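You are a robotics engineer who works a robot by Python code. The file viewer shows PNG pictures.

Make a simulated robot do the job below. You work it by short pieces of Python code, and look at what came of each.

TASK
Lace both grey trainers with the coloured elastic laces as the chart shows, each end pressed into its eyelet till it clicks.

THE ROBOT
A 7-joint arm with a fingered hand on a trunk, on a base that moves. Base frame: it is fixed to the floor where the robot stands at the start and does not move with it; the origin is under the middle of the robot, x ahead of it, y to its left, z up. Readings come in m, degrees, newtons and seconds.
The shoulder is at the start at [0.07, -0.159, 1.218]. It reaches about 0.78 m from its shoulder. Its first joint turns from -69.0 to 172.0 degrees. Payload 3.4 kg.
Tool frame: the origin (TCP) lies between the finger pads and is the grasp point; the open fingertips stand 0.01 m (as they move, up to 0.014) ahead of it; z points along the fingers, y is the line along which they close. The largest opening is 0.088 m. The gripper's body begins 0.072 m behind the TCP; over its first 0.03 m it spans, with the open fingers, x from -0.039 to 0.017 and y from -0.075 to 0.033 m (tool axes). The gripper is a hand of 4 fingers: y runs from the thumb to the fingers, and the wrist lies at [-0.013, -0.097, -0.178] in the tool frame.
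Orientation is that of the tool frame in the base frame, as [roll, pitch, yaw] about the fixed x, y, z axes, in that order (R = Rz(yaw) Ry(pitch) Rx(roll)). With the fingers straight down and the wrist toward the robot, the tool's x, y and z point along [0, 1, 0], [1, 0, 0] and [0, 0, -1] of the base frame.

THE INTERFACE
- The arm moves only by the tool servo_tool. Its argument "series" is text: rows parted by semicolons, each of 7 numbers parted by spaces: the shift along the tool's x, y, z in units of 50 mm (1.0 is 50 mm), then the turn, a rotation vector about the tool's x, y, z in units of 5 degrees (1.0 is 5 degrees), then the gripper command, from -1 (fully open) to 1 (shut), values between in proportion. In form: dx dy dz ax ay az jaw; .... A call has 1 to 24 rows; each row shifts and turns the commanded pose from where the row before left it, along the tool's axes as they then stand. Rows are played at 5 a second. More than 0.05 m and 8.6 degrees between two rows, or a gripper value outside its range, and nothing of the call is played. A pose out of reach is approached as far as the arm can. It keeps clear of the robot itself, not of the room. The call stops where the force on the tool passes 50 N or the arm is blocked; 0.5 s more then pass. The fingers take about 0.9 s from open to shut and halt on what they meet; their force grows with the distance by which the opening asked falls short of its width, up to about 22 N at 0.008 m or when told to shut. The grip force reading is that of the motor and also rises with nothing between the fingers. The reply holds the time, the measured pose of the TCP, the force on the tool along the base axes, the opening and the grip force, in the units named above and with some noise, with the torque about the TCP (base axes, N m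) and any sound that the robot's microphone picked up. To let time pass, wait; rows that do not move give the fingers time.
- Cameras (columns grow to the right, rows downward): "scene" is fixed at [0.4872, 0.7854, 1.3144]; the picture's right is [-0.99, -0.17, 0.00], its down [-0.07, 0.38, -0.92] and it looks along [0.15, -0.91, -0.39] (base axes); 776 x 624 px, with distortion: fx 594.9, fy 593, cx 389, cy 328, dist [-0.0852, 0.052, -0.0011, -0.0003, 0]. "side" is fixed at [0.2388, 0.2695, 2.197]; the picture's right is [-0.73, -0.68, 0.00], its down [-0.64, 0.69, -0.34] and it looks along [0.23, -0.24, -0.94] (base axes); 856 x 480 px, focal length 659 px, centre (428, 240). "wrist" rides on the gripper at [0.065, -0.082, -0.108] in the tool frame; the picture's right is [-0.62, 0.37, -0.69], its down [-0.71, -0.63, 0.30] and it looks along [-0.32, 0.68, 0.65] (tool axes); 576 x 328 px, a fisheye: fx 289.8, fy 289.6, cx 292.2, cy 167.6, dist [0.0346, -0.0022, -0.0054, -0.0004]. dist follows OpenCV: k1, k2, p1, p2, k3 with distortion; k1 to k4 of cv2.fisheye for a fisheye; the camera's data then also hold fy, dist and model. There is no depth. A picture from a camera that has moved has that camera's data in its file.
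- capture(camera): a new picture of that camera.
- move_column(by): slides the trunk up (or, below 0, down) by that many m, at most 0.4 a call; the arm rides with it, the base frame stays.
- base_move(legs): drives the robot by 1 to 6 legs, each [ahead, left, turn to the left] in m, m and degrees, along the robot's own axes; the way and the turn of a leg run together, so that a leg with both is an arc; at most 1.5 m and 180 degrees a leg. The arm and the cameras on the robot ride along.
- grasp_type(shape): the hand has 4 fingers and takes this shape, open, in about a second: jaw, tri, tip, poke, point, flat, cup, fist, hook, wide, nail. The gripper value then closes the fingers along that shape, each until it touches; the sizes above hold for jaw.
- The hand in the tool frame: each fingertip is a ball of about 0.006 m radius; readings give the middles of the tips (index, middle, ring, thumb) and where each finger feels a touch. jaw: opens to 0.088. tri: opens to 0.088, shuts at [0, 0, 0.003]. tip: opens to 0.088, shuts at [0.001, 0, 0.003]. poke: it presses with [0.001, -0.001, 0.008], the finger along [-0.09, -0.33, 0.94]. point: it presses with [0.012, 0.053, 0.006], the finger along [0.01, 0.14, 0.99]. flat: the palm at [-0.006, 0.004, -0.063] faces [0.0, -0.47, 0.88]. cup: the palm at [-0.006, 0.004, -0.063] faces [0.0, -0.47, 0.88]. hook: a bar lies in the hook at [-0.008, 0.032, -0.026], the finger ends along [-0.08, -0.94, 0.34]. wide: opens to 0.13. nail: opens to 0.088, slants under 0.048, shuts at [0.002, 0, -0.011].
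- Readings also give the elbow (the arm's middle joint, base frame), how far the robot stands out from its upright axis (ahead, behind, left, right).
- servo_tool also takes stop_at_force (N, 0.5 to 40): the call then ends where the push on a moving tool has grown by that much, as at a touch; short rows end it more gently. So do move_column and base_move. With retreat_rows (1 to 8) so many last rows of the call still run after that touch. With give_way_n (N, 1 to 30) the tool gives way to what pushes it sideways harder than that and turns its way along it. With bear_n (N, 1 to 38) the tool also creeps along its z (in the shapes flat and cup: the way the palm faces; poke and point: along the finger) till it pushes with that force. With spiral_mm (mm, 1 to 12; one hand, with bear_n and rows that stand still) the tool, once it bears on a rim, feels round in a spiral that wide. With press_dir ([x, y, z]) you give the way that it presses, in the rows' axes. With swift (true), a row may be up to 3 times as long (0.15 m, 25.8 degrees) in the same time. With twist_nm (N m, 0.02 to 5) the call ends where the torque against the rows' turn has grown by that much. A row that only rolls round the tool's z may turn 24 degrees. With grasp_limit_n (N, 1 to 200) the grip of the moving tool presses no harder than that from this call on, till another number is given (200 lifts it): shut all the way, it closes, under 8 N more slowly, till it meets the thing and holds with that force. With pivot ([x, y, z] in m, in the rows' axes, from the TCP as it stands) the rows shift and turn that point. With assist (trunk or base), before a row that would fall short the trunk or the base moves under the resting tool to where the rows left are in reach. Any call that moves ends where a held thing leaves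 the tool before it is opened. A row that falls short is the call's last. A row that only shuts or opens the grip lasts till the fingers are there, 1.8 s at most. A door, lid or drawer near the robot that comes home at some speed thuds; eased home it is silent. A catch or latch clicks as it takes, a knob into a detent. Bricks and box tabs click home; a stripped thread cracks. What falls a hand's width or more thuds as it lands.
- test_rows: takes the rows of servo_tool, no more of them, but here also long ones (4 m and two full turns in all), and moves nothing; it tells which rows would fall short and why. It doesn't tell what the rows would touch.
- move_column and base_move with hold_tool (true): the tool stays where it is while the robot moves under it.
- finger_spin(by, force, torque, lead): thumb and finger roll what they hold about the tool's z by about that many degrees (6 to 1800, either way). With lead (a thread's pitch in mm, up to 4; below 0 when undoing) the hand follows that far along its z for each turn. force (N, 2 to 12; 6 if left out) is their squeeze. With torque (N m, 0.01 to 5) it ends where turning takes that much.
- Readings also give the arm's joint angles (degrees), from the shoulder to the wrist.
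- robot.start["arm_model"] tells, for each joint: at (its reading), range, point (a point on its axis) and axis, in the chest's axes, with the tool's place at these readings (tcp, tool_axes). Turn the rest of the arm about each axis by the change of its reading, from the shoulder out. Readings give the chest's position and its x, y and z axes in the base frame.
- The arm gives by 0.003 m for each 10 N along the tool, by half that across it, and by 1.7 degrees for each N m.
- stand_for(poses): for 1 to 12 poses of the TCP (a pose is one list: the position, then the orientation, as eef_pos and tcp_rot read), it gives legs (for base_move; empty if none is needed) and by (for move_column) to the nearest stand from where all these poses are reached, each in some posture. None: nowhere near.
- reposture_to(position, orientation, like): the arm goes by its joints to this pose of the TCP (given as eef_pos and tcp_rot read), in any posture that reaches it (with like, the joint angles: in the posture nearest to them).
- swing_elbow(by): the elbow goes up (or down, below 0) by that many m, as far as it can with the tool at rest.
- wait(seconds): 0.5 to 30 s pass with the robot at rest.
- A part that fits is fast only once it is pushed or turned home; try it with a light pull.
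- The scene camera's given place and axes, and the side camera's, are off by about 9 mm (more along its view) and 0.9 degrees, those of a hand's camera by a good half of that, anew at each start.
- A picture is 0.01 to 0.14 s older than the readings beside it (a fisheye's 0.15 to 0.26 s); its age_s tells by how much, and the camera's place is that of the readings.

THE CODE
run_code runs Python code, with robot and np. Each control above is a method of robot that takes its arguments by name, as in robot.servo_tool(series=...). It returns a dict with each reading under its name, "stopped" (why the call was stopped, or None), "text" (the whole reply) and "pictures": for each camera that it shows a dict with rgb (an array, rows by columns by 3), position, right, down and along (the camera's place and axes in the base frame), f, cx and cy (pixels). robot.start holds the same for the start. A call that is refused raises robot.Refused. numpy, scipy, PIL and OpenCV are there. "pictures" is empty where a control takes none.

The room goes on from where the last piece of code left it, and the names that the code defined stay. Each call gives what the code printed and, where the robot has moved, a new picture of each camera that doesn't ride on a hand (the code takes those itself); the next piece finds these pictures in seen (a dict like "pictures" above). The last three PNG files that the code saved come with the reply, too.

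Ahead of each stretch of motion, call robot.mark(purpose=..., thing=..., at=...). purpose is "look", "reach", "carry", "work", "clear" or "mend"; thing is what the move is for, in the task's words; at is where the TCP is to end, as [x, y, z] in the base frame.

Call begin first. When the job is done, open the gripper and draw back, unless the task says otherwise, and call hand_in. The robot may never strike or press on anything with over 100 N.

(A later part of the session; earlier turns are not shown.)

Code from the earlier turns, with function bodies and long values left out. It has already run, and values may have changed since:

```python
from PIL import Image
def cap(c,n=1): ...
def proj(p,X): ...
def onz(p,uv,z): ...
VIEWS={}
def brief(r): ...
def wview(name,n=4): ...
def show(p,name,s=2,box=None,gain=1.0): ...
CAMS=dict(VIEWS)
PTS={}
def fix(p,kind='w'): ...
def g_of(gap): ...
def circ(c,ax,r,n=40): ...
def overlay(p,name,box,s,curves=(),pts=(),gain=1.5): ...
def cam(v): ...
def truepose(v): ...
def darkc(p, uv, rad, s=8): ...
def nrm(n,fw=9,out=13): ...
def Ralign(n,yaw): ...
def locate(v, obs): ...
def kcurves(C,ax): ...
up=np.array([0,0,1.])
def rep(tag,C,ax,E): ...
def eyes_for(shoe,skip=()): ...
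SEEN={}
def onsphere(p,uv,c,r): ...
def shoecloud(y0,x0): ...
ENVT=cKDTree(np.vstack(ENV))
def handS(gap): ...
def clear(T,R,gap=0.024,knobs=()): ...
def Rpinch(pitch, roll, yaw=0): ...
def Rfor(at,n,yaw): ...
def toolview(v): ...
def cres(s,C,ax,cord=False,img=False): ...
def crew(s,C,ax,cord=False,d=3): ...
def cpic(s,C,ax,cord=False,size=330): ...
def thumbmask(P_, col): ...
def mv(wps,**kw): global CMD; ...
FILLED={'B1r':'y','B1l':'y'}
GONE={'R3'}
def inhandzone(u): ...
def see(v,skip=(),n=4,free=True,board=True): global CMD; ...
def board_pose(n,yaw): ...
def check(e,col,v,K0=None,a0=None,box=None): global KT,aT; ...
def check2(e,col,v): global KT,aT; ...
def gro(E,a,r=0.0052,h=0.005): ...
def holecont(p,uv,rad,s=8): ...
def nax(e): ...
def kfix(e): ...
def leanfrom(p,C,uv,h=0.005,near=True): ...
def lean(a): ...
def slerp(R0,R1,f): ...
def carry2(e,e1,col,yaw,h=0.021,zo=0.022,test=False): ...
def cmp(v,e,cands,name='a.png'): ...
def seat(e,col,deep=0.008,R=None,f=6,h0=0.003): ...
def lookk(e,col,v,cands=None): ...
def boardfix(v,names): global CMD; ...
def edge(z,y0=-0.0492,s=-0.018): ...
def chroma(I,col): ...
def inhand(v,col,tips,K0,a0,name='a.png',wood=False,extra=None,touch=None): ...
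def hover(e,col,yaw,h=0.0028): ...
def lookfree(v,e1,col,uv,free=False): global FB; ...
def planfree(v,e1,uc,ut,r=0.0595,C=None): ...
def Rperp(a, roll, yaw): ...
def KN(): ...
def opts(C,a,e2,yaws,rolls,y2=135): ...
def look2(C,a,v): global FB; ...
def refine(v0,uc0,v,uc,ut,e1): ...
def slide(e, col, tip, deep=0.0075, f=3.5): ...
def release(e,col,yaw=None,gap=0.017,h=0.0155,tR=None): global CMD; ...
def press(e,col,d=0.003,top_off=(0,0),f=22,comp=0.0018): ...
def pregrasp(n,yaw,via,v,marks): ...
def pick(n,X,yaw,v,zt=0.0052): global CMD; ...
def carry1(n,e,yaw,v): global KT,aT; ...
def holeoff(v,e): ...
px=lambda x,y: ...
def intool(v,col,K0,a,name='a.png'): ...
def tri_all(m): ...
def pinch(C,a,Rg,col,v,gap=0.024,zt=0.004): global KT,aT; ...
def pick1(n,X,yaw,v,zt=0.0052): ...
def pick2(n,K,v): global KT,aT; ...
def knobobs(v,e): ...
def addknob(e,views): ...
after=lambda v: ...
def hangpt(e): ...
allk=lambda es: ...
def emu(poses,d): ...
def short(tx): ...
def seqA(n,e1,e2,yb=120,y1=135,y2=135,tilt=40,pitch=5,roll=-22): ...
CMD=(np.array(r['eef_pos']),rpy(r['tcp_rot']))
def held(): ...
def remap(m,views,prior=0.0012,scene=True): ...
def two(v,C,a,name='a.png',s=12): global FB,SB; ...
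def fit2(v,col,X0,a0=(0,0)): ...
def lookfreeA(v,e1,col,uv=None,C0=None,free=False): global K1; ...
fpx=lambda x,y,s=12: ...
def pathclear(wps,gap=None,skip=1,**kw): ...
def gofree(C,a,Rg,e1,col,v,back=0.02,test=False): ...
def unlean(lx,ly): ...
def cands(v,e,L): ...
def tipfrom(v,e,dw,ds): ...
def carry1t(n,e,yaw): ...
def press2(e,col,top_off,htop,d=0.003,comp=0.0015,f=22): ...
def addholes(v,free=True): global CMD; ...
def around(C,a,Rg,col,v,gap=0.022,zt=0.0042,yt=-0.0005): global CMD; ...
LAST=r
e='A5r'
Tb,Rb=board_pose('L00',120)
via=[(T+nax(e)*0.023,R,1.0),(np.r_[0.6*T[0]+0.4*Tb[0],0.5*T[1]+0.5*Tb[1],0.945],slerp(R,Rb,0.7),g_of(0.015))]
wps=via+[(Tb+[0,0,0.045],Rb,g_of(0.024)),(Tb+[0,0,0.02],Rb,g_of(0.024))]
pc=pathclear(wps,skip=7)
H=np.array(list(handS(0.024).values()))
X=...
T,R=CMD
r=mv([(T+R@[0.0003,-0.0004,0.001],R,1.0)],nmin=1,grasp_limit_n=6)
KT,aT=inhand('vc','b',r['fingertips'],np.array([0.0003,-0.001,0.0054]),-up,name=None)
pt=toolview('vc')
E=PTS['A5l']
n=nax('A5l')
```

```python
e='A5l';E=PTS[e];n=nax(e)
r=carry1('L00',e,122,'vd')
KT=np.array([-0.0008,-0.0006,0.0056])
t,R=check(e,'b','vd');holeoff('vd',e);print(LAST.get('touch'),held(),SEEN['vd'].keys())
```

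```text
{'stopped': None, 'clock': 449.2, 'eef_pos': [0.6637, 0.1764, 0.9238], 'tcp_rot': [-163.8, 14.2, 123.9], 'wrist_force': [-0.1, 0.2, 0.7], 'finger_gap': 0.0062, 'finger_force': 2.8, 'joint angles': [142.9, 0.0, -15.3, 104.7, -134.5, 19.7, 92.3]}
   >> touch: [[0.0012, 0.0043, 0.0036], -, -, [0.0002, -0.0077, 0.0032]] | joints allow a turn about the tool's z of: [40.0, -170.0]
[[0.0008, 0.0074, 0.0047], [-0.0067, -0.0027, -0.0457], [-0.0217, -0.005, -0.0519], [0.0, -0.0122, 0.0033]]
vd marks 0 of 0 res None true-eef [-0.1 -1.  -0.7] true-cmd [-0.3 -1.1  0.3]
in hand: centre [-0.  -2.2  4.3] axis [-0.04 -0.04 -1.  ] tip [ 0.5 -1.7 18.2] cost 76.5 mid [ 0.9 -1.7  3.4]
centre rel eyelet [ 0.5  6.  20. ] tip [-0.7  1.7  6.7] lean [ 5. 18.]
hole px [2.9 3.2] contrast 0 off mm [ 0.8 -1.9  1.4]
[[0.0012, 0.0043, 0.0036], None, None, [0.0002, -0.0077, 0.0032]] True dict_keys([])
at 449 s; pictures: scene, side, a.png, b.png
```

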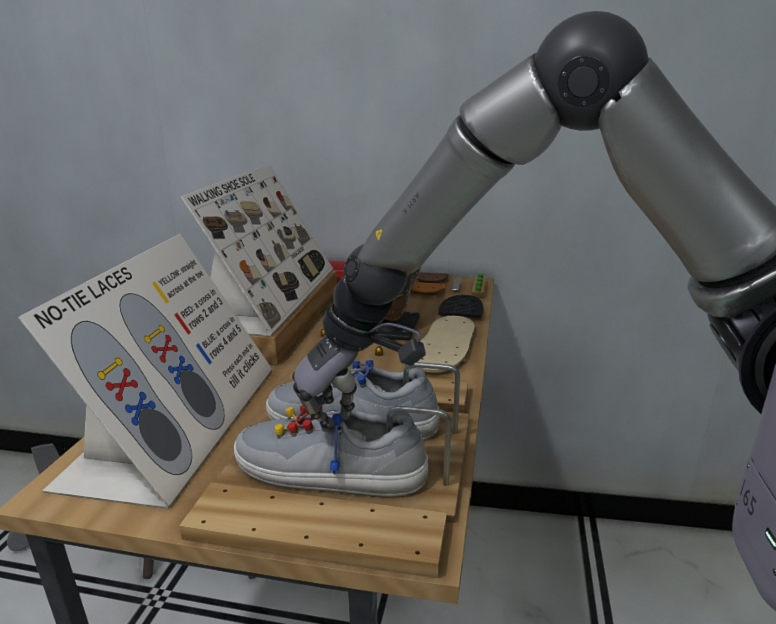

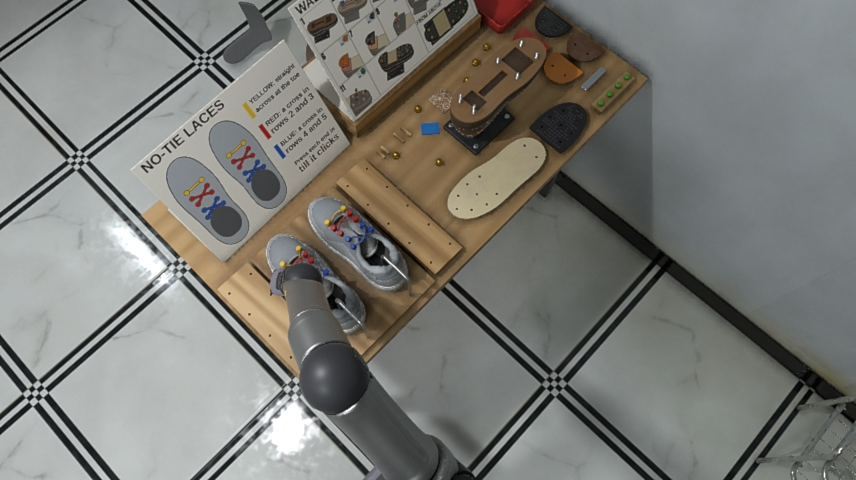

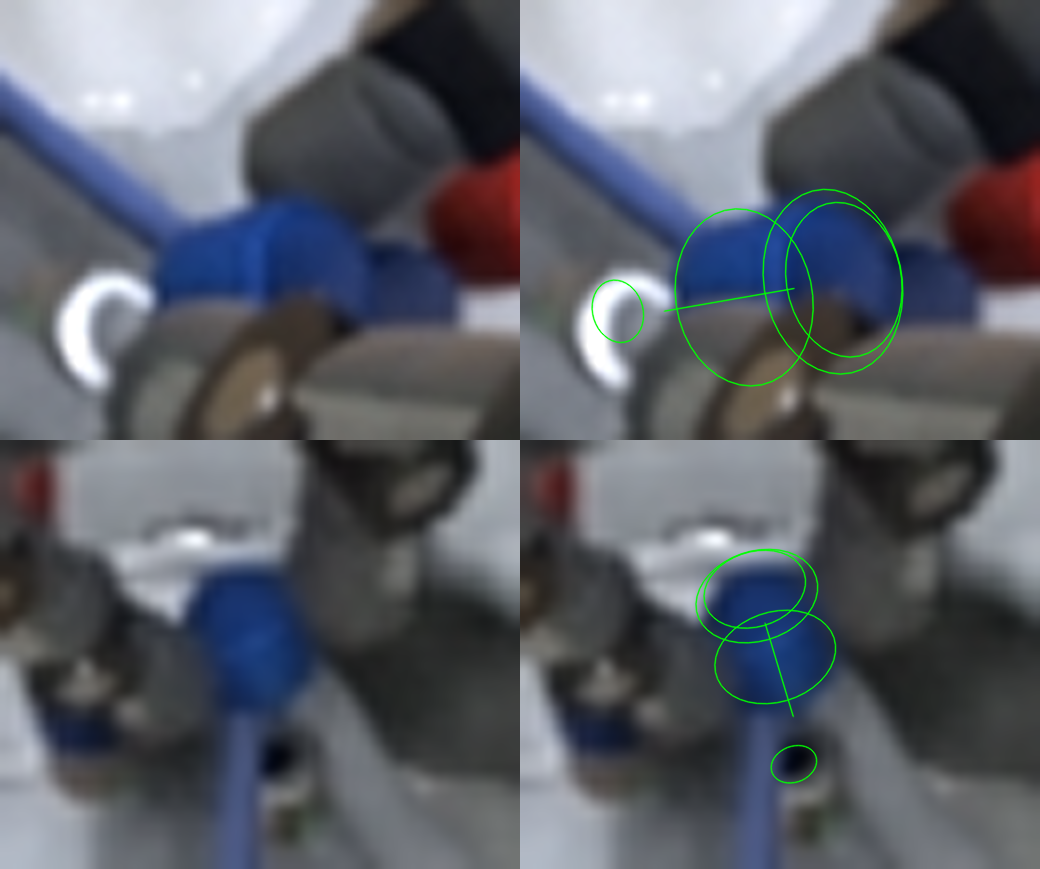

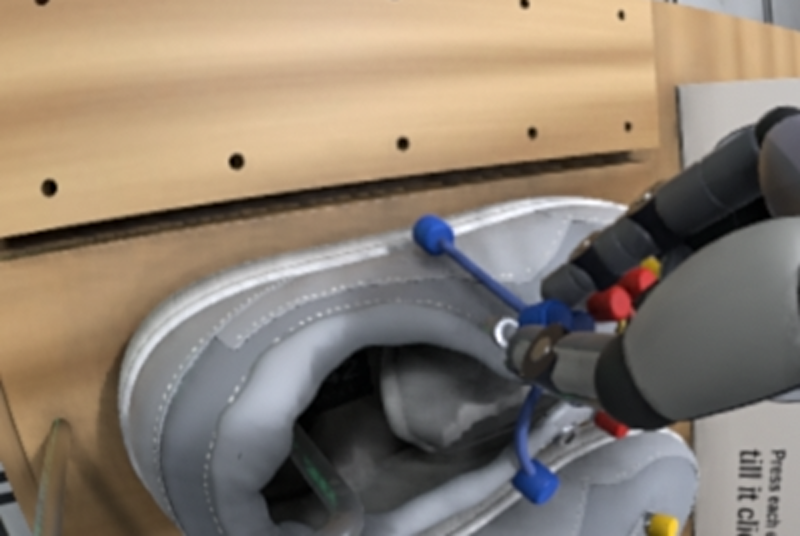

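```python
gone_at={'L1':['yk','yl','ym','re','rh','rq','ta','tc','tl','ud','ue','ug','us'],'L2':['re','rh','rj','rq','ta','tc','tl','ud','ue','ug'],'L4':['ta','tc','tl','ud','ue','ug'],'L3':['ud','ue','uf','ug','ui']}
for m in ['L10','L11','L20','L21','L30','L31','L40','L41','L00','L01']:
    P0=PTS[m]-[0,0,0.005];ds=[]
    for v in gone_at.get(m[:2],[]):
        c=cam(v);u=proj(c,P0)[0];L=np.linalg.norm(c['position']-P0)
        if inhandzone(u) or not(8<u[0]<570 and 8<u[1]<321): continue
        x,cn=darkc(c,u,max(1.5,0.0023*290/L))
        if cn>40 and np.linalg.norm(x-u)<3: ds.append(onz(c,x,P0[2])-P0)
    d=np.median(ds,axis=0) if len(ds)>1 else None
    print(m,len(ds),None if d is None else ((d*1000).round(1),(np.std(ds,axis=0)*1000).round(1)))
    PTS['H'+m]=P0+(d if d is not None else 0)
```

```text
L10 13 (array([-0.2,  0.6,  0. ]), array([0.2, 0.2, 0. ]))
L11 13 (array([-0.4, -0. ,  0. ]), array([0.1, 0.5, 0. ]))
L20 10 (array([ 0.1, -0.3,  0. ]), array([0.1, 0.2, 0. ]))
L21 10 (array([-0.1,  0.3,  0. ]), array([0.1, 0.2, 0. ]))
L30 5 (array([ 0.5, -0.1,  0. ]), array([0.1, 0.1, 0. ]))
L31 5 (array([ 0.4, -0. ,  0. ]), array([0.1, 0.1, 0. ]))
L40 0 None
L41 0 None
L00 0 None
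L01 0 None
at 449 s; pictures: none, as the robot has not moved
```

```python
PTS['KA5r']=kfix('A5r');PTS['KA4l']=kfix('A4l')
HOLES=['H'+m for m in ['L00','L01','L10','L11','L20','L21','L30','L31','L40','L41']]
def loc2(v,extra={},free=True,knobs=('A5r',)):
    global CMD
    for it in range(2):
        o=dict(extra);c=cam(v)
        for m in HOLES:
            u=proj(c,PTS[m])[0];L=np.linalg.norm(c['position']-PTS[m])
            if inhandzone(u) or not(6<u[0]<570 and 6<u[1]<321): continue
            x,cn=darkc(c,u,max(1.5,0.0023*290/L))
            if cn>35 and np.linalg.norm(x-u)<(5 if it==0 else 2): o[m]=x
        for m in ['A4r','A5l']:
            if m in FILLED or m in o or m==e: continue
            d=c['position']-PTS[m];L=np.linalg.norm(d);u=proj(c,PTS[m])[0]
            if not inhandzone(u) and nrm(m)@d/L>0.4:
                x,cn=darkc(c,u,max(1.5,0.0023*290/L))
                if cn>10: o[m]=x
        (t,R),res=locate(v,o)
    print(dict(zip(o,res.round(1).tolist())),'true-eef',((t-VIEWS[v]['tcp'])*1000).round(1))
    if free: CMD=(t,R)
    return t,R
t,R=loc2('vd');p=cam('vd');print('eyelet at (x8 px)',((proj(p,E)[0]-[240,185]+0.5)*8).round())
cands('vd',e,[((-0.3,-1.8,5.2),(0,0)),((0,-2.2,4.6),(0.02,0)),((-0.6,-1.6,5.8),(0.0,0.03))])
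```

```text
{'HL00': [0.2, 0.0], 'HL01': [0.1, -0.3], 'HL10': [-0.5, 0.2], 'HL11': [-0.2, 0.0], 'HL20': [-0.1, 0.3], 'HL21': [-0.1, -0.1], 'HL30': [0.7, 0.0], 'HL31': [0.6, -0.6], 'HL40': [-0.2, -0.1], 'HL41': [-0.3, 0.4]} true-eef [-1.   0.4 -0.9]
eyelet at (x8 px) [111. 326.]
[-0.3 -1.8  5.2] [ 0.  0. -1.] tip [-1.3  2.1  5.9] lean [ 6. 21.]
[ 0.  -2.2  4.6] [ 0.02  0.   -1.  ] tip [-1.6  2.2  6.6] lean [ 6. 22.]
[-0.6 -1.6  5.8] [ 0.    0.03 -1.  ] tip [-1.4  1.6  5.5] lean [ 8. 22.]
at 449 s; pictures: a.png
```

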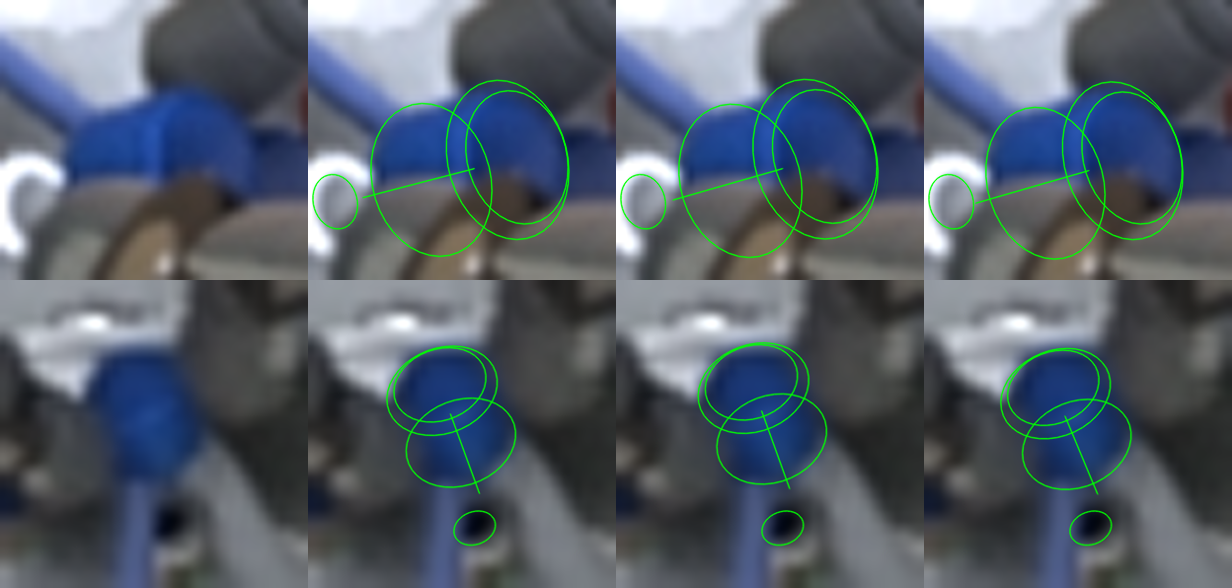

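```python
t,R=loc2('vd',extra={e:np.array([240,185])-0.5+np.array([120,331])/8})
KT=np.array([-0.0007,-0.0017,0.0054]);aT=np.array([0.0,0.01,-1]);aT/=np.linalg.norm(aT);tipT=KT-aT*0.014;K_,a_=KT.copy(),aT.copy()
print('tip',((t+R@tipT-E)*1000).round(1))
hover(e,'b',None,h=0.0032)
see('ve',skip=[e],free=False);CAMS['s_ve']=cap('scene',4);t,R=loc2('ve');print(LAST.get('touch'),held())
print('tip by old pose',((t+R@tipT-E)*1000).round(1),'eyelet at (x8 px)',((proj(cam('ve'),E)[0]-[240,185]+0.5)*8).round())
def view2(v,e,K_,a_):
    t,R=truepose(v);E=PTS[e];a=R@a_;K=t+R@K_;p=cam(v);q=fix(CAMS['s_'+v],'sc');cs=kcurves(K,a)+[circ(E,nax(e),0.0023),circ(E,nax(e),0.0052)];u=proj(q,E)[0];b=(int(u[0])-20,int(u[1])-24,int(u[0])+20,int(u[1])+9)
    top=np.hstack([overlay(p,None,(240,185,305,240),8,gain=1.4),overlay(p,None,(240,185,305,240),8,cs,gain=1.4)]);bot=np.hstack([overlay(q,None,b,13,gain=1.2),overlay(q,None,b,13,cs,gain=1.2)])
    Image.fromarray(np.vstack([top,bot])).save('a.png');show(VIEWS[v],'b.png',2,(0,60,400,328),gain=1.3)
view2('ve',e,K_,a_)
```

```text
{'A5l': [-0.4, -0.3], 'HL00': [0.2, 0.0], 'HL01': [0.2, -0.3], 'HL10': [-0.4, 0.2], 'HL11': [-0.0, 0.1], 'HL20': [0.1, 0.3], 'HL21': [0.1, 0.0], 'HL30': [0.7, 0.0], 'HL31': [0.7, -0.4], 'HL40': [-0.5, -0.1], 'HL41': [-0.5, 0.7]} true-eef [-1.2  0.5 -1.3]
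tip [-1.3  1.9  5.4]
{'stopped': None, 'clock': 449.9, 'eef_pos': [0.6643, 0.1758, 0.9219], 'tcp_rot': [-163.8, 14.2, 123.9], 'wrist_force': [-0.2, 0.3, -1.6], 'finger_gap': 0.0062, 'finger_force': 3.0, 'joint angles': [142.4, 0.0, -15.2, 104.3, -134.3, 19.5, 92.3]}
   >> touch: [[0.0008, 0.0041, 0.004], -, -, [0.0003, -0.0075, 0.0035]] | joints allow a turn about the tool's z of: [40.0, -170.0]
ve marks 0 of 0 res None true-eef [-0.8 -0.7 -0.4] true-cmd [-0.6 -1.1  1.5]
{'HL00': [0.3, 0.0], 'HL01': [0.1, -0.3], 'HL10': [-0.4, 0.1], 'HL11': [-0.2, -0.0], 'HL20': [-0.1, 0.4], 'HL21': [-0.1, -0.1], 'HL30': [0.7, 0.0], 'HL31': [0.6, -0.7], 'HL40': [-0.2, -0.1], 'HL41': [-0.3, 0.4]} true-eef [-0.4 -0.5 -0.7]
[[0.0008, 0.0041, 0.004], None, None, [0.0003, -0.0075, 0.0035]] True
tip by old pose [0.  0.2 4.2] eyelet at (x8 px) [110. 317.]
at 450 s; pictures: scene, side, a.png, b.png
```

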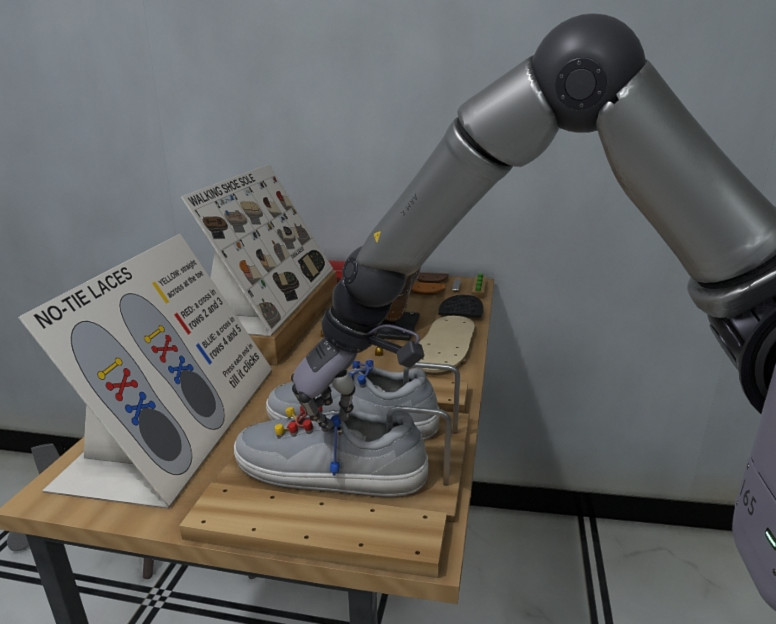

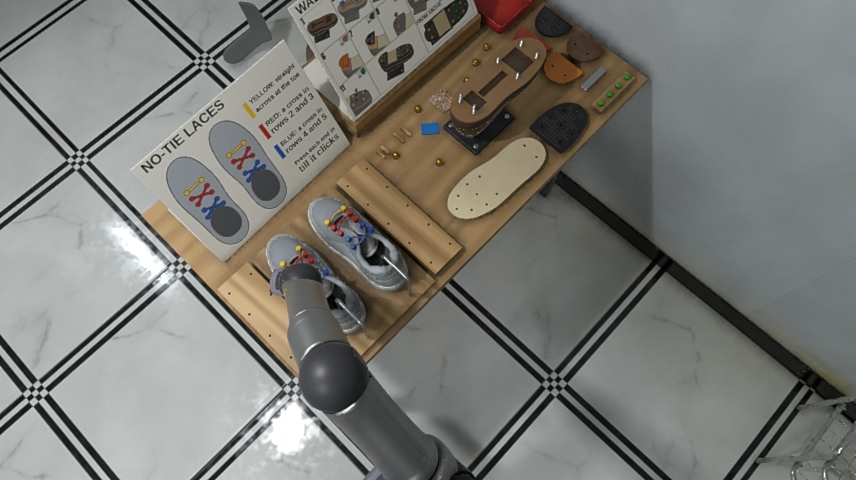

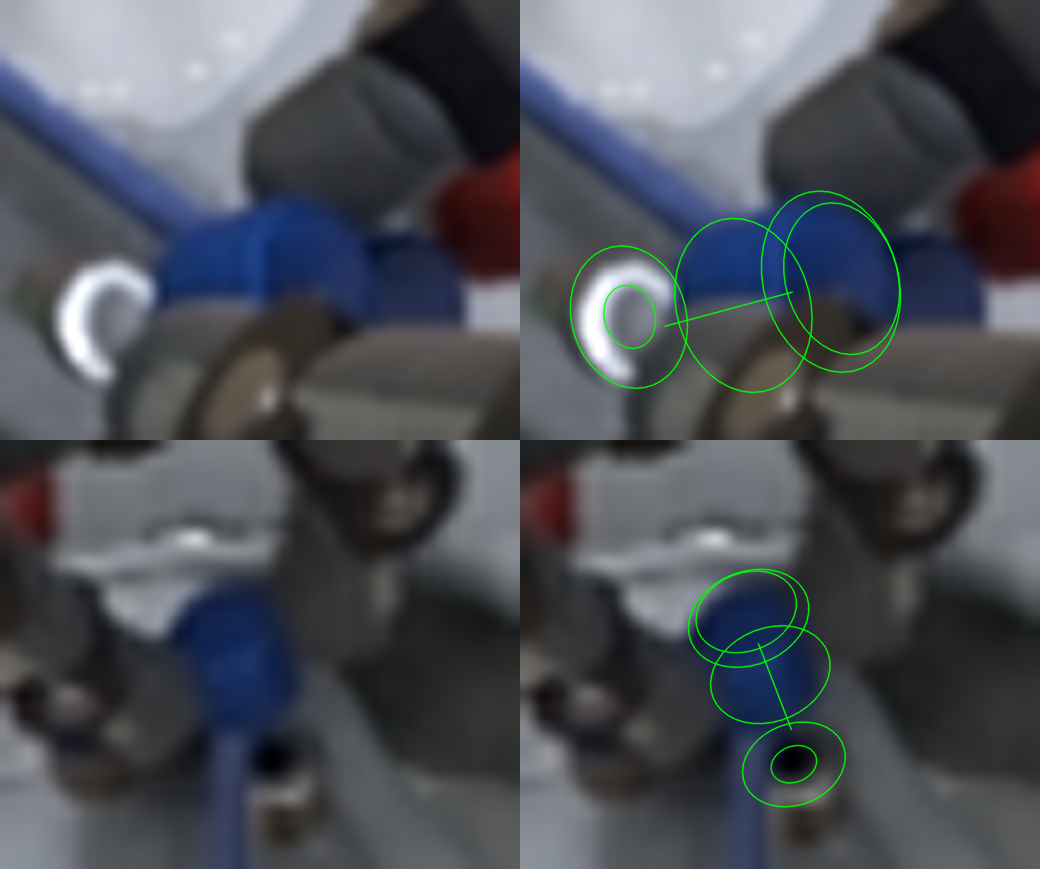

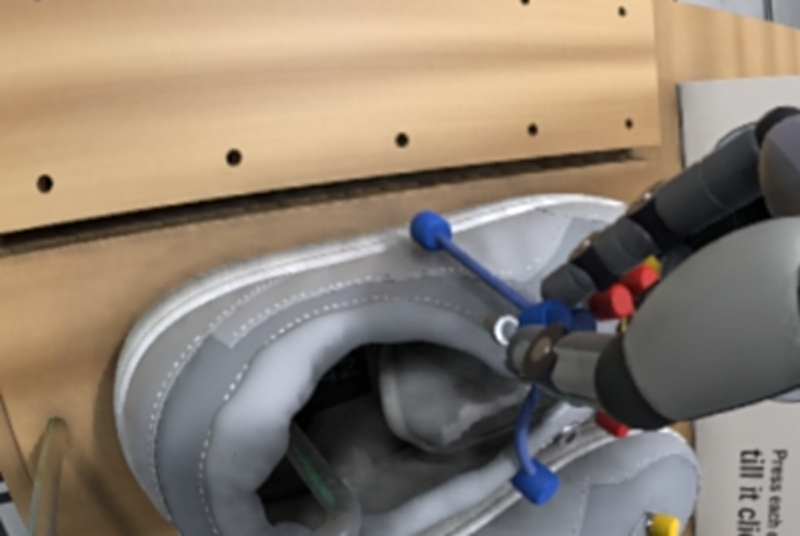

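```python
r=slide(e,'b',[0.4,0.5,3.2],deep=0.0066,f=3)
see('vf',skip=[e],free=False);CAMS['s_vf']=cap('scene',4);t,R=loc2('vf',free=False);print(LAST.get('touch'),held())
print('tip by old pose',((t+R@tipT-E)*1000).round(1),'centre along',round((t+R@K_-E)@n*1000,1))
view2('vf',e,K_,a_)
```

```text
{'stopped': "stopped in row 5: the force on the tool changed by as much as was asked; the commanded pose now lies on the row's line, as far along as the tool got", 'clock': 451.6, 'eef_pos': [0.6629, 0.1738, 0.9144], 'tcp_rot': [-163.7, 14.2, 124.1], 'wrist_force': [0.1, -0.9, -0.2], 'finger_gap': 0.0072, 'finger_force': 4.0, 'joint angles': [141.6, 0.9, -14.9, 104.4, -133.7, 18.5, 91.1]}
   >> touch: [[0.0013, 0.0054, 0.0039], -, -, [0.0001, -0.0065, 0.002]] | joints allow a turn about the tool's z of: [40.0, -170.0] | stopped in row 5: the force on the tool changed by as much as was asked; the commanded pose now lies on the row's line, as far along as the tool got
tip by reading [-1.  -1.5 -4.3] [[0.0008, 0.0074, 0.0047], [-0.0067, -0.0027, -0.0457], [-0.0217, -0.005, -0.0519], [0.0005, -0.0117, 0.0026]]
vf marks 0 of 0 res None true-eef [ 0.  -0.7 -0.2] true-cmd [ 0.  -0.7 -0.2]
{'HL00': [0.3, 0.0], 'HL01': [-0.0, -0.4], 'HL10': [-0.4, 0.2], 'HL11': [-0.2, -0.0], 'HL20': [-0.0, 0.3], 'HL21': [-0.1, -0.1], 'HL30': [0.7, 0.1], 'HL31': [0.6, -0.7], 'HL40': [-0.2, -0.1], 'HL41': [-0.3, 0.4]} true-eef [ 0.9  0.  -0.4]
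[[0.0013, 0.0054, 0.0039], None, None, [0.0001, -0.0065, 0.002]] True
tip by old pose [-0.1 -1.2 -3.1] centre along 10.7
at 452 s; pictures: scene, side, a.png, b.png
```

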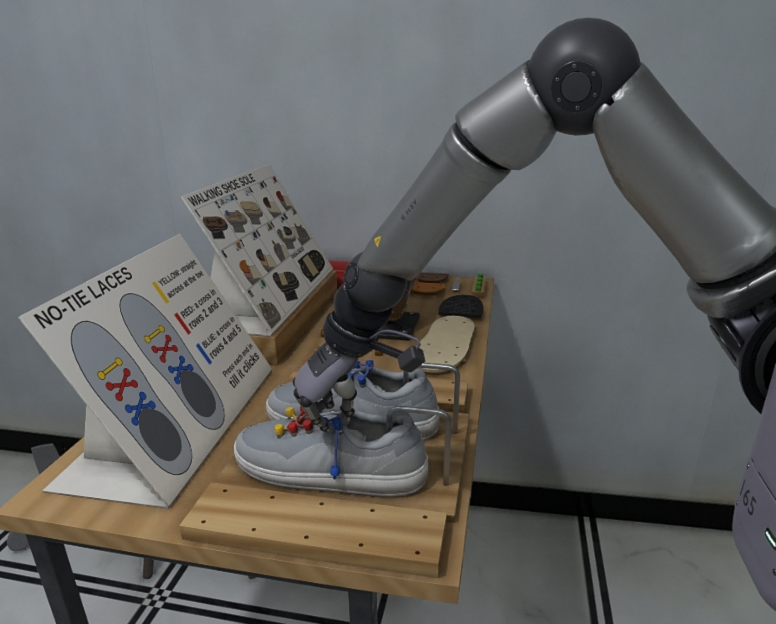

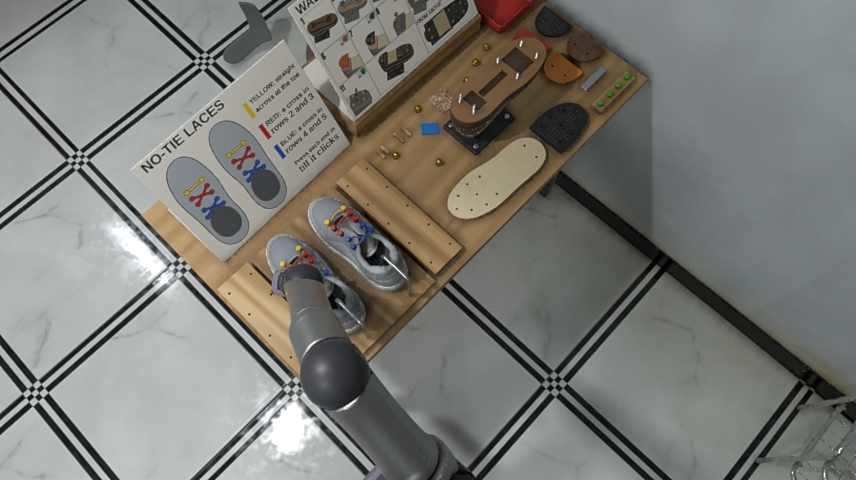

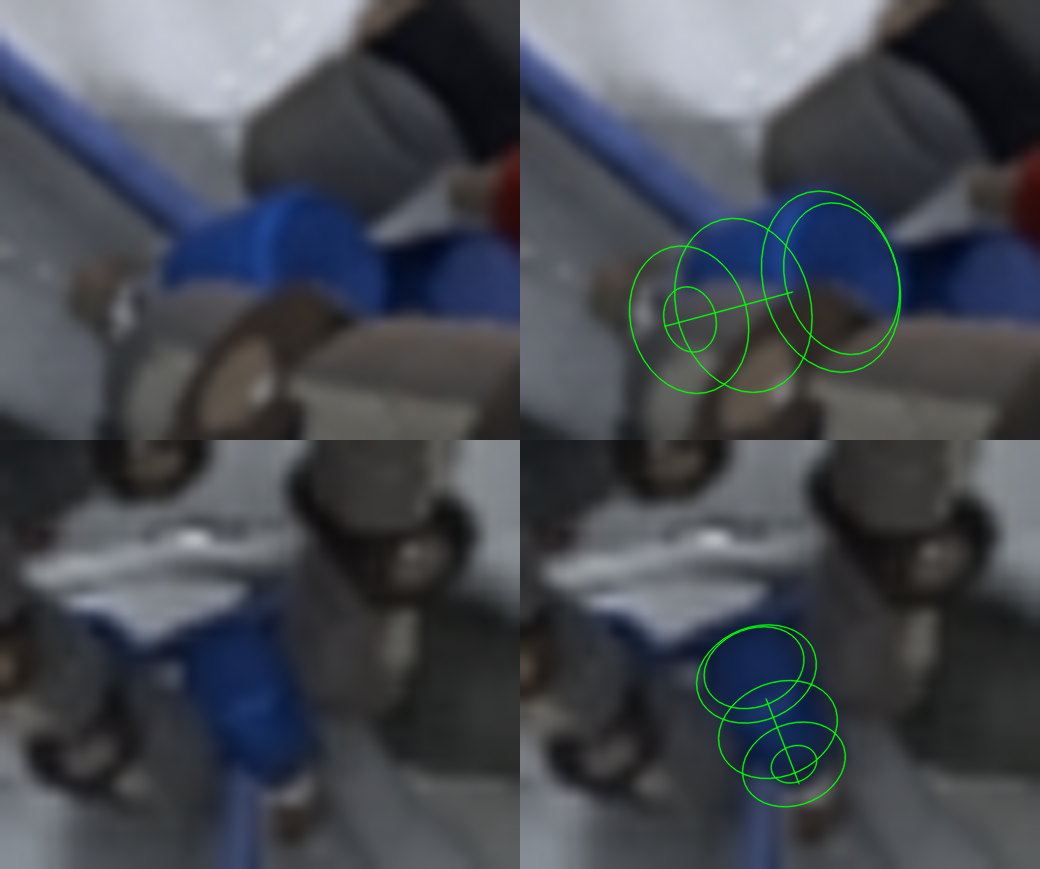

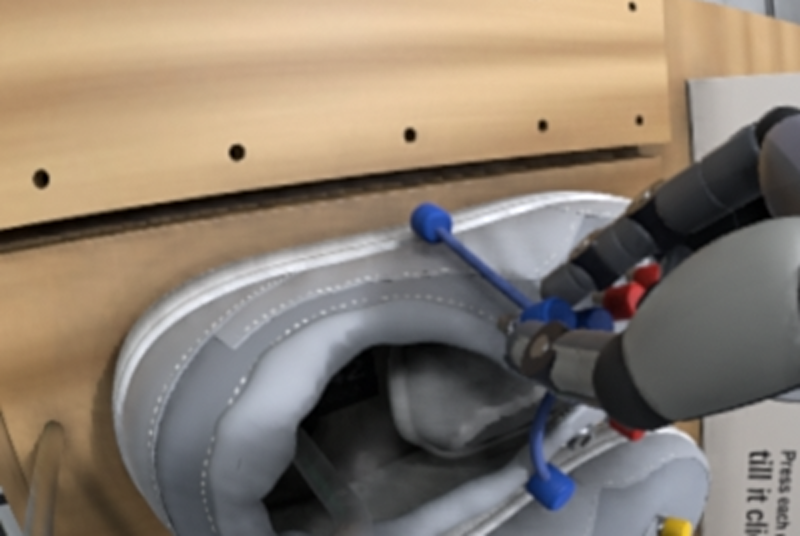

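```python
release(e,'b',122,gap=0.0165,tR=(t,R),h=0.0165)
see('vg',skip=[e],free=False);CAMS['s_vg']=cap('scene',4);t,R=loc2('vg');show(VIEWS['vg'],'b.png',2,(0,60,400,328),gain=1.3)
lookk(e,'b','vg',cands=[(0,0,10.5),(0.5,1,10.8),(0,2,10.8)])
```

```text
{'stopped': None, 'clock': 453.3, 'eef_pos': [0.663, 0.1738, 0.9147], 'tcp_rot': [-163.7, 14.2, 124.0], 'wrist_force': [0.8, -0.2, 0.5], 'finger_gap': 0.0168, 'finger_force': 0.1, 'joint angles': [141.7, 0.9, -14.9, 104.4, -133.7, 18.5, 91.1]}
   >> joints allow a turn about the tool's z of: [40.0, -170.0]
{'stopped': None, 'clock': 454.5, 'eef_pos': [0.664, 0.1769, 0.9284], 'tcp_rot': [-164.1, 14.9, 123.8], 'wrist_force': [0.7, 0.3, 0.8], 'finger_gap': 0.012, 'finger_force': 0.4, 'joint angles': [143.5, -1.0, -15.6, 105.0, -133.3, 19.6, 91.8]}
   >> joints allow a turn about the tool's z of: [30.0, -170.0]
{'stopped': None, 'clock': 455.5, 'eef_pos': [0.664, 0.177, 0.9283], 'tcp_rot': [-164.1, 14.9, 123.8], 'wrist_force': [-0.7, 0.4, 0.6], 'finger_gap': 0.0001, 'finger_force': 5.7, 'joint angles': [143.5, -1.0, -15.6, 105.0, -133.3, 19.7, 91.8]}
   >> mean force: [0.15, -0.04, -0.03] | joints allow a turn about the tool's z of: [30.0, -170.0]
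[[0.0019, 0.0037, 0.0049], [-0.0072, -0.0043, -0.0419], [-0.0212, -0.006, -0.0478], [-0.0001, -0.0051, 0.0029]]
vg marks 0 of 0 res None true-eef [-0.4 -0.6 -0.6] true-cmd [-1.1 -1.2 -0.3]
{'HL00': [0.3, 0.0], 'HL01': [-0.0, -0.3], 'HL10': [-0.4, 0.2], 'HL11': [-0.2, 0.0], 'HL20': [-0.1, 0.3], 'HL21': [-0.0, -0.2], 'HL30': [0.7, 0.1], 'HL31': [0.6, -0.7], 'HL40': [-0.2, -0.1], 'HL41': [-0.3, 0.5]} true-eef [ 0.7 -0.1 -0.6]
at 455 s; pictures: scene, side, b.png, a.png
```

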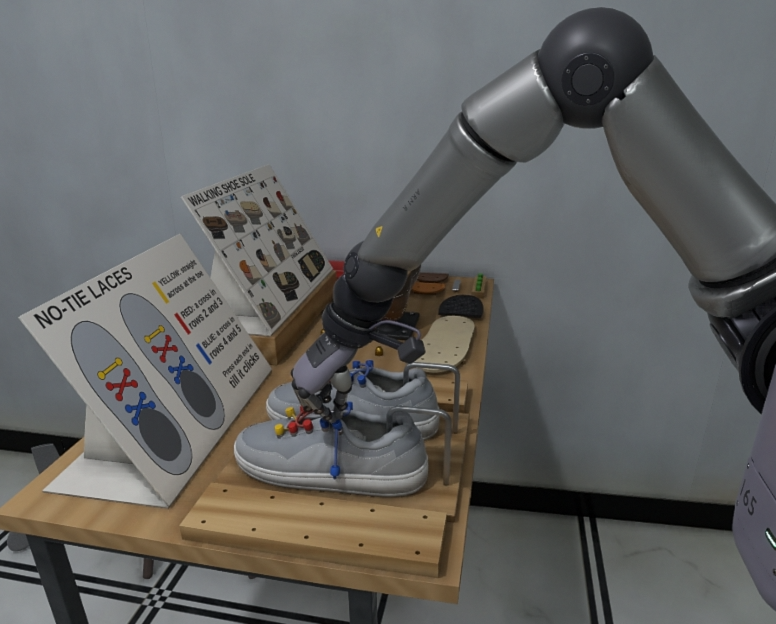

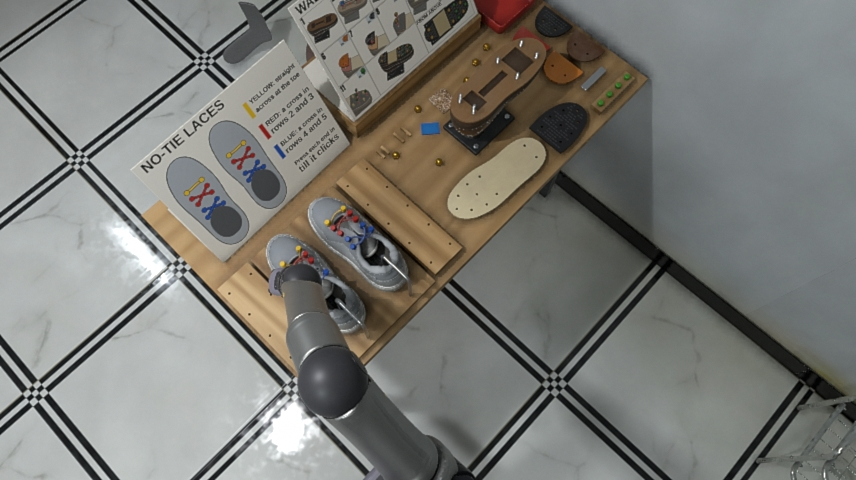

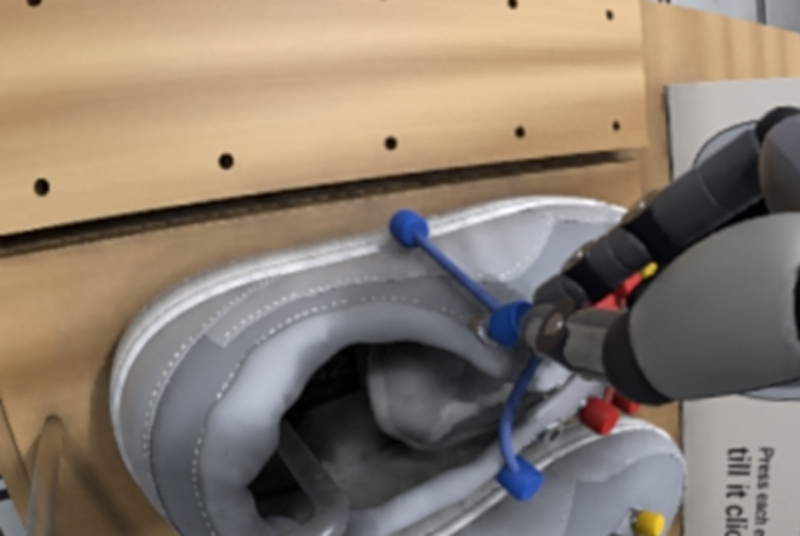

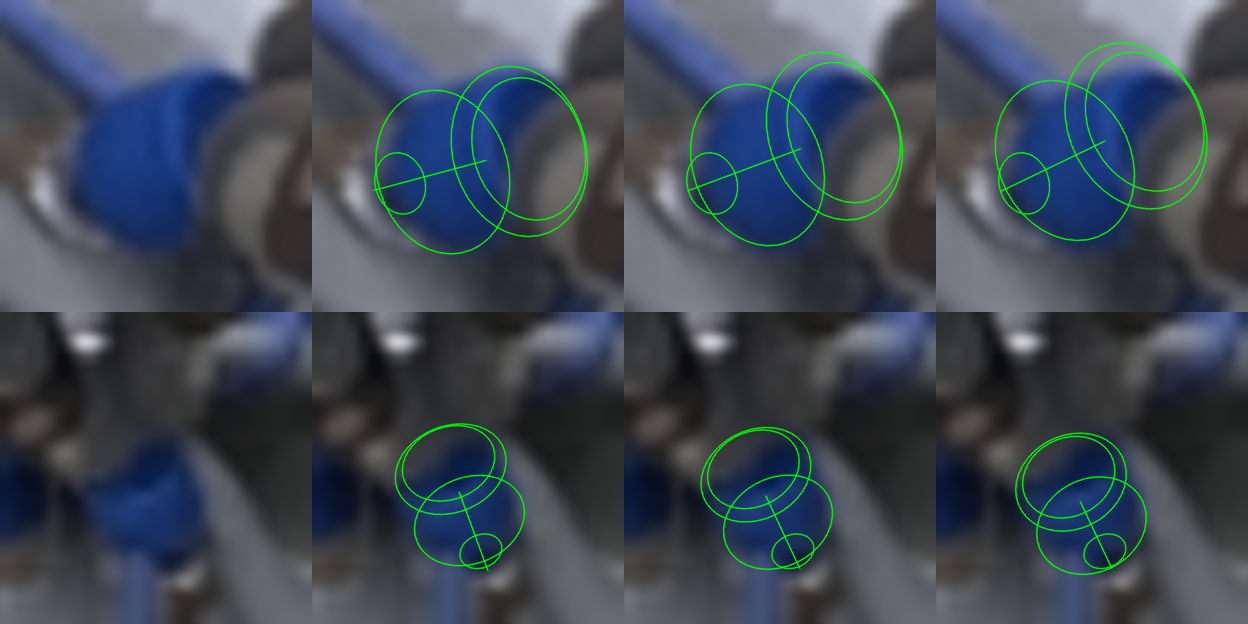

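```python
r=press(e,'b',top_off=(-1.0,-0.4),d=0.0027,comp=0.0026);print('snap' in r['text'])
wview('vh',4);show(VIEWS['vh'],'b.png',2,(0,60,400,328),gain=1.3)
```

```text
{'stopped': None, 'clock': 457.5, 'eef_pos': [0.6625, 0.1766, 0.9193], 'tcp_rot': [-164.5, 14.8, 124.0], 'wrist_force': [3.4, 10.2, 12.9], 'finger_gap': 0.0001, 'finger_force': 5.1, 'joint angles': [142.6, 1.4, -14.7, 105.2, -132.7, 17.8, 89.4]}
   >> touch: [[0.001, 0.0039, 0.0062], -, -, -] | joints allow a turn about the tool's z of: [210.0, -170.0]
TCP above eyelet 21.9 [[0.0023, 0.0016, 0.0028], [-0.007, -0.0023, -0.0478], [-0.0202, -0.0038, -0.0544], [-0.0015, -0.005, 0.003]]
False
at 458 s; pictures: scene, side, b.png
```

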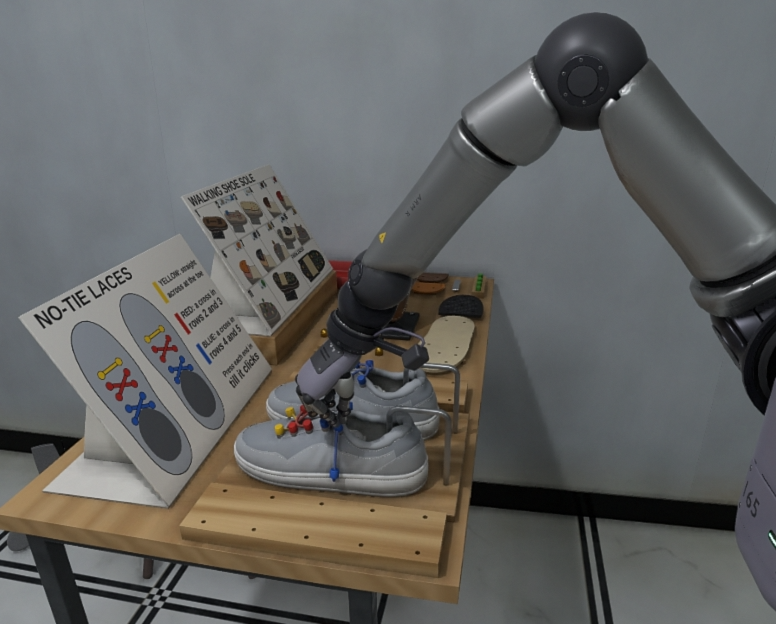

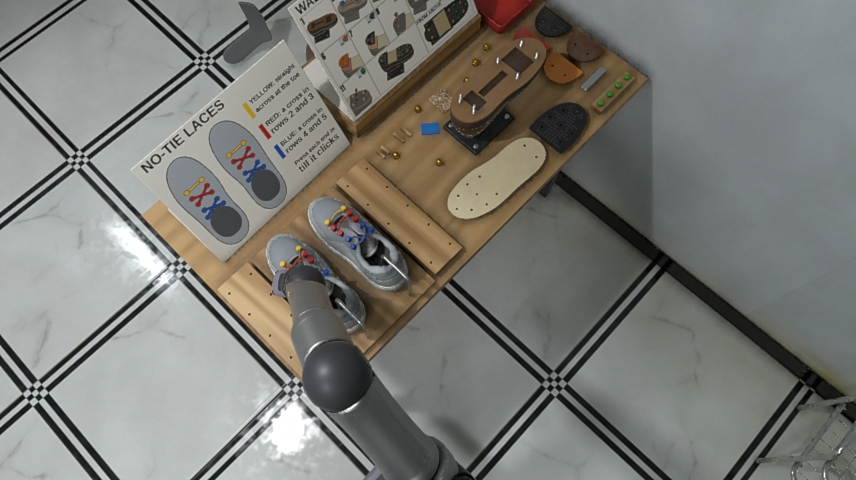

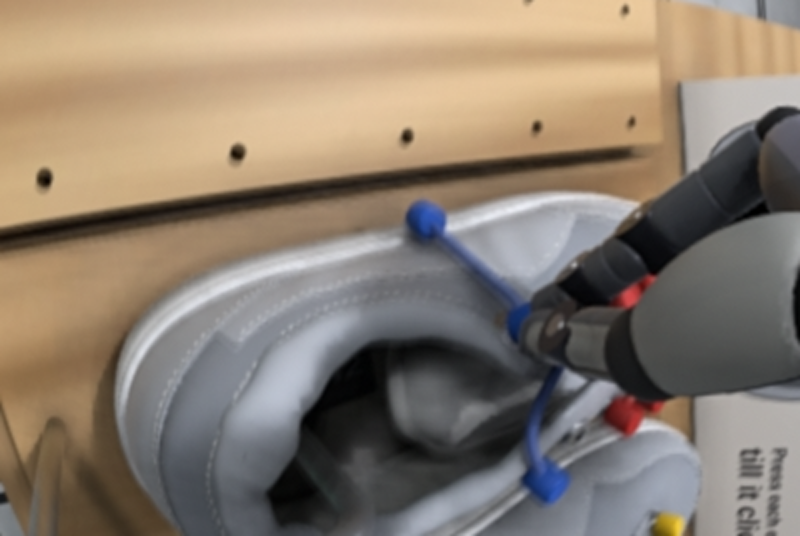

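```python
r=robot.wait(seconds=0.5);brief(r);LAST=r;print(r['text'][-300:],r['fingertips'],'TCP above',round((np.array(r['eef_pos'])-E)@n*1000,1))
see('vi',skip=[e],free=False);CAMS['s_vi']=cap('scene',4);t,R=loc2('vi',free=False);show(VIEWS['vi'],'b.png',2,(0,60,400,328),gain=1.3)
lookk(e,'b','vi',cands=[(0,0,5.2),(0,0,9.5),(0,2,9.5)])
```

```text
{'stopped': None, 'clock': 459.4, 'eef_pos': [0.6604, 0.1733, 0.9175], 'tcp_rot': [-164.3, 14.9, 124.1], 'wrist_force': [0.3, 6.7, 10.5], 'finger_gap': 0.0001, 'finger_force': 6.1, 'joint angles': [142.5, 1.5, -14.9, 105.3, -132.7, 17.7, 89.3]}
   >> mean force: [2.18, 6.29, 11.67] | touch: [[0.0011, 0.0039, 0.0073], -, -, -]
 17.7, 89.3]
elbow: [0.4124, 0.2493, 1.3225]
trunk travel left (down, up): [-0.741, 0.099]
robot x, y, heading: [0.1529, 0.4238, 0.1]
stands out: [0.562, 0.242, 0.262, 0.298]
chest position: [0.1487, 0.4275, 1.1175]
chest axes: [[1.0, 0.0008, 0.0005], [-0.0008, 1.0, -0.0012], [-0.0005, 0.0012, 1.0]] [[0.0023, 0.0016, 0.0028], [-0.0076, -0.0026, -0.0437], [-0.0207, -0.0051, -0.0491], [-0.0027, -0.0053, 0.0029]] TCP above 18.8
vi marks 0 of 0 res None true-eef [ 0.3 -0.1 -0.5] true-cmd [0.5 4.4 6. ]
{'HL00': [0.3, 0.0], 'HL01': [0.1, -0.4], 'HL10': [-0.4, 0.2], 'HL11': [-0.2, -0.0], 'HL20': [-0.0, 0.2], 'HL21': [-0.0, -0.1], 'HL30': [0.7, 0.1], 'HL31': [0.5, -0.7], 'HL40': [-0.2, -0.1], 'HL41': [-0.3, 0.3]} true-eef [1.  0.4 0.3]
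at 460 s; pictures: scene, side, b.png, a.png
```

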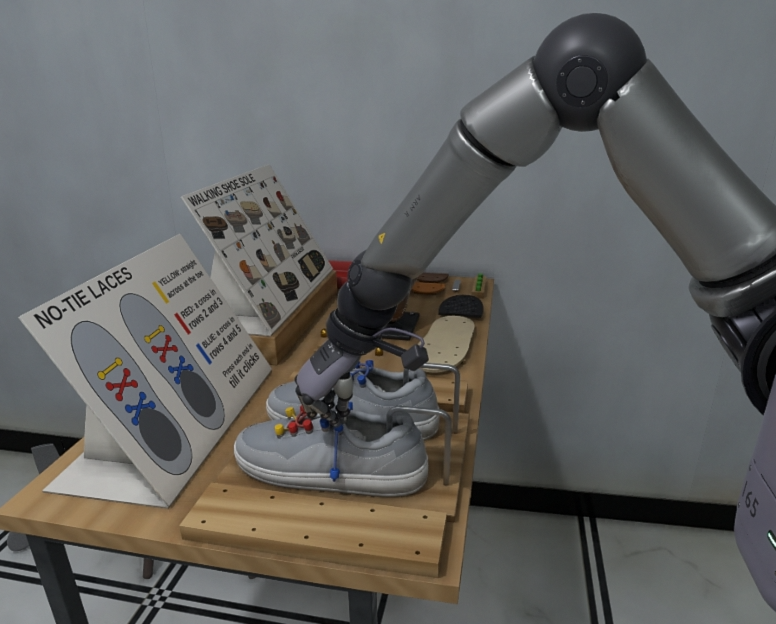

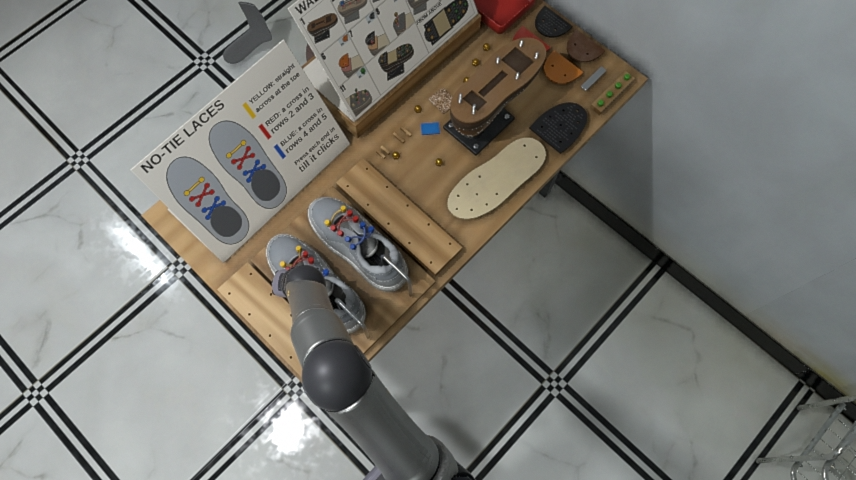

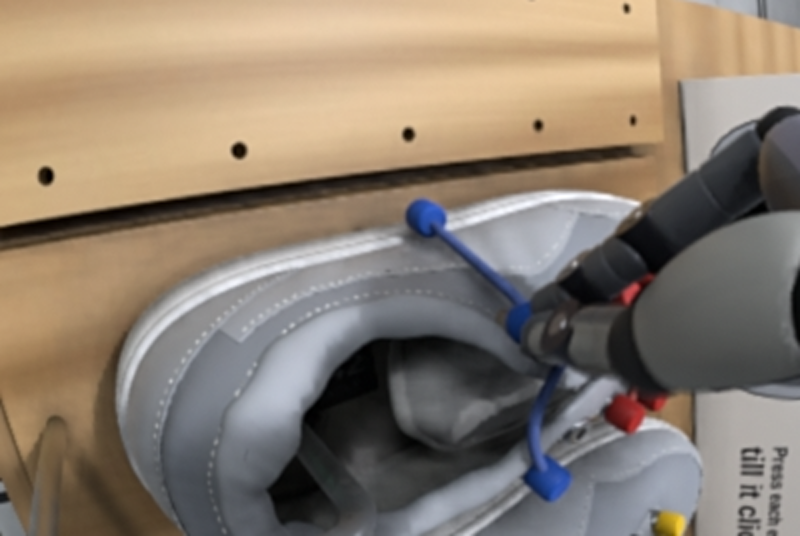

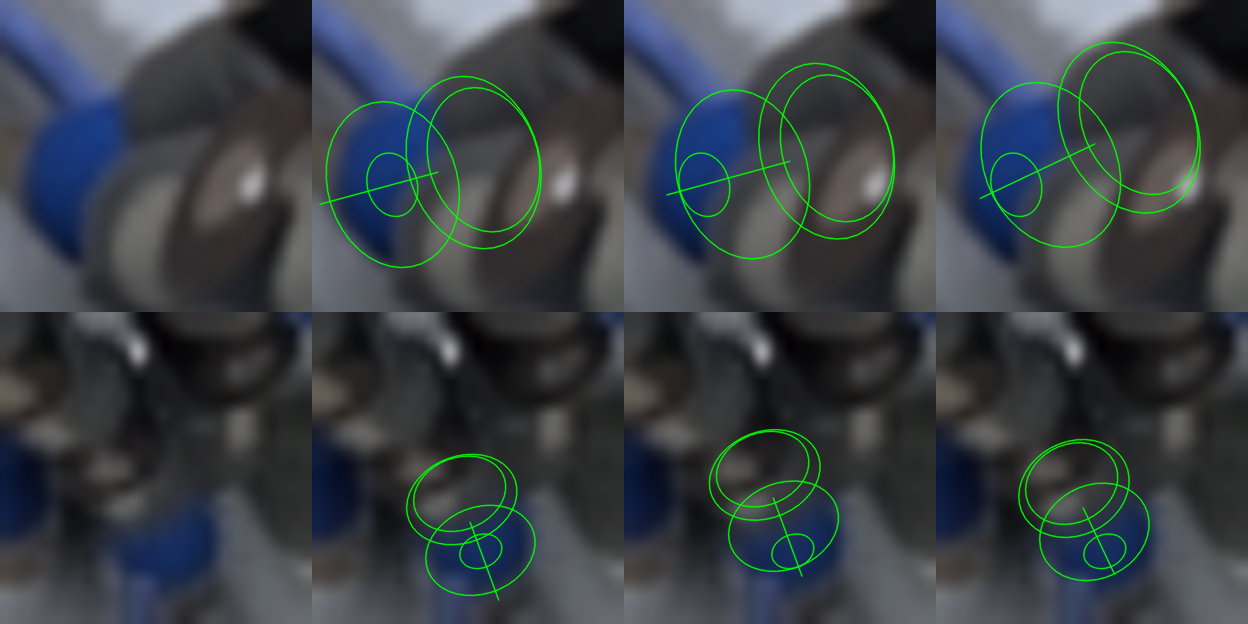

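```python
ims=[]
for e_,v_ in [('A2l','rj'),('A3l','te'),('A4l','ui'),('A5l','vi')]:
    lookk(e_,'b',v_,cands=[(0,0,5.2)]);ims.append(np.array(Image.open('a.png'))[:,312:])
Image.fromarray(np.hstack(ims)).save('a.png')
print([k for k in r if k not in('text','pictures')])
```

```text
['stopped', 'clock', 'eef_pos', 'tcp_rot', 'wrist_force', 'mean force', 'wrist_torque', 'finger_gap', 'finger_force', 'shape', 'fingertips', 'touch', 'joint angles', 'elbow', 'trunk travel left (down, up)', 'robot x, y, heading', 'stands out', 'chest position', 'chest axes']
at 460 s; pictures: a.png
```

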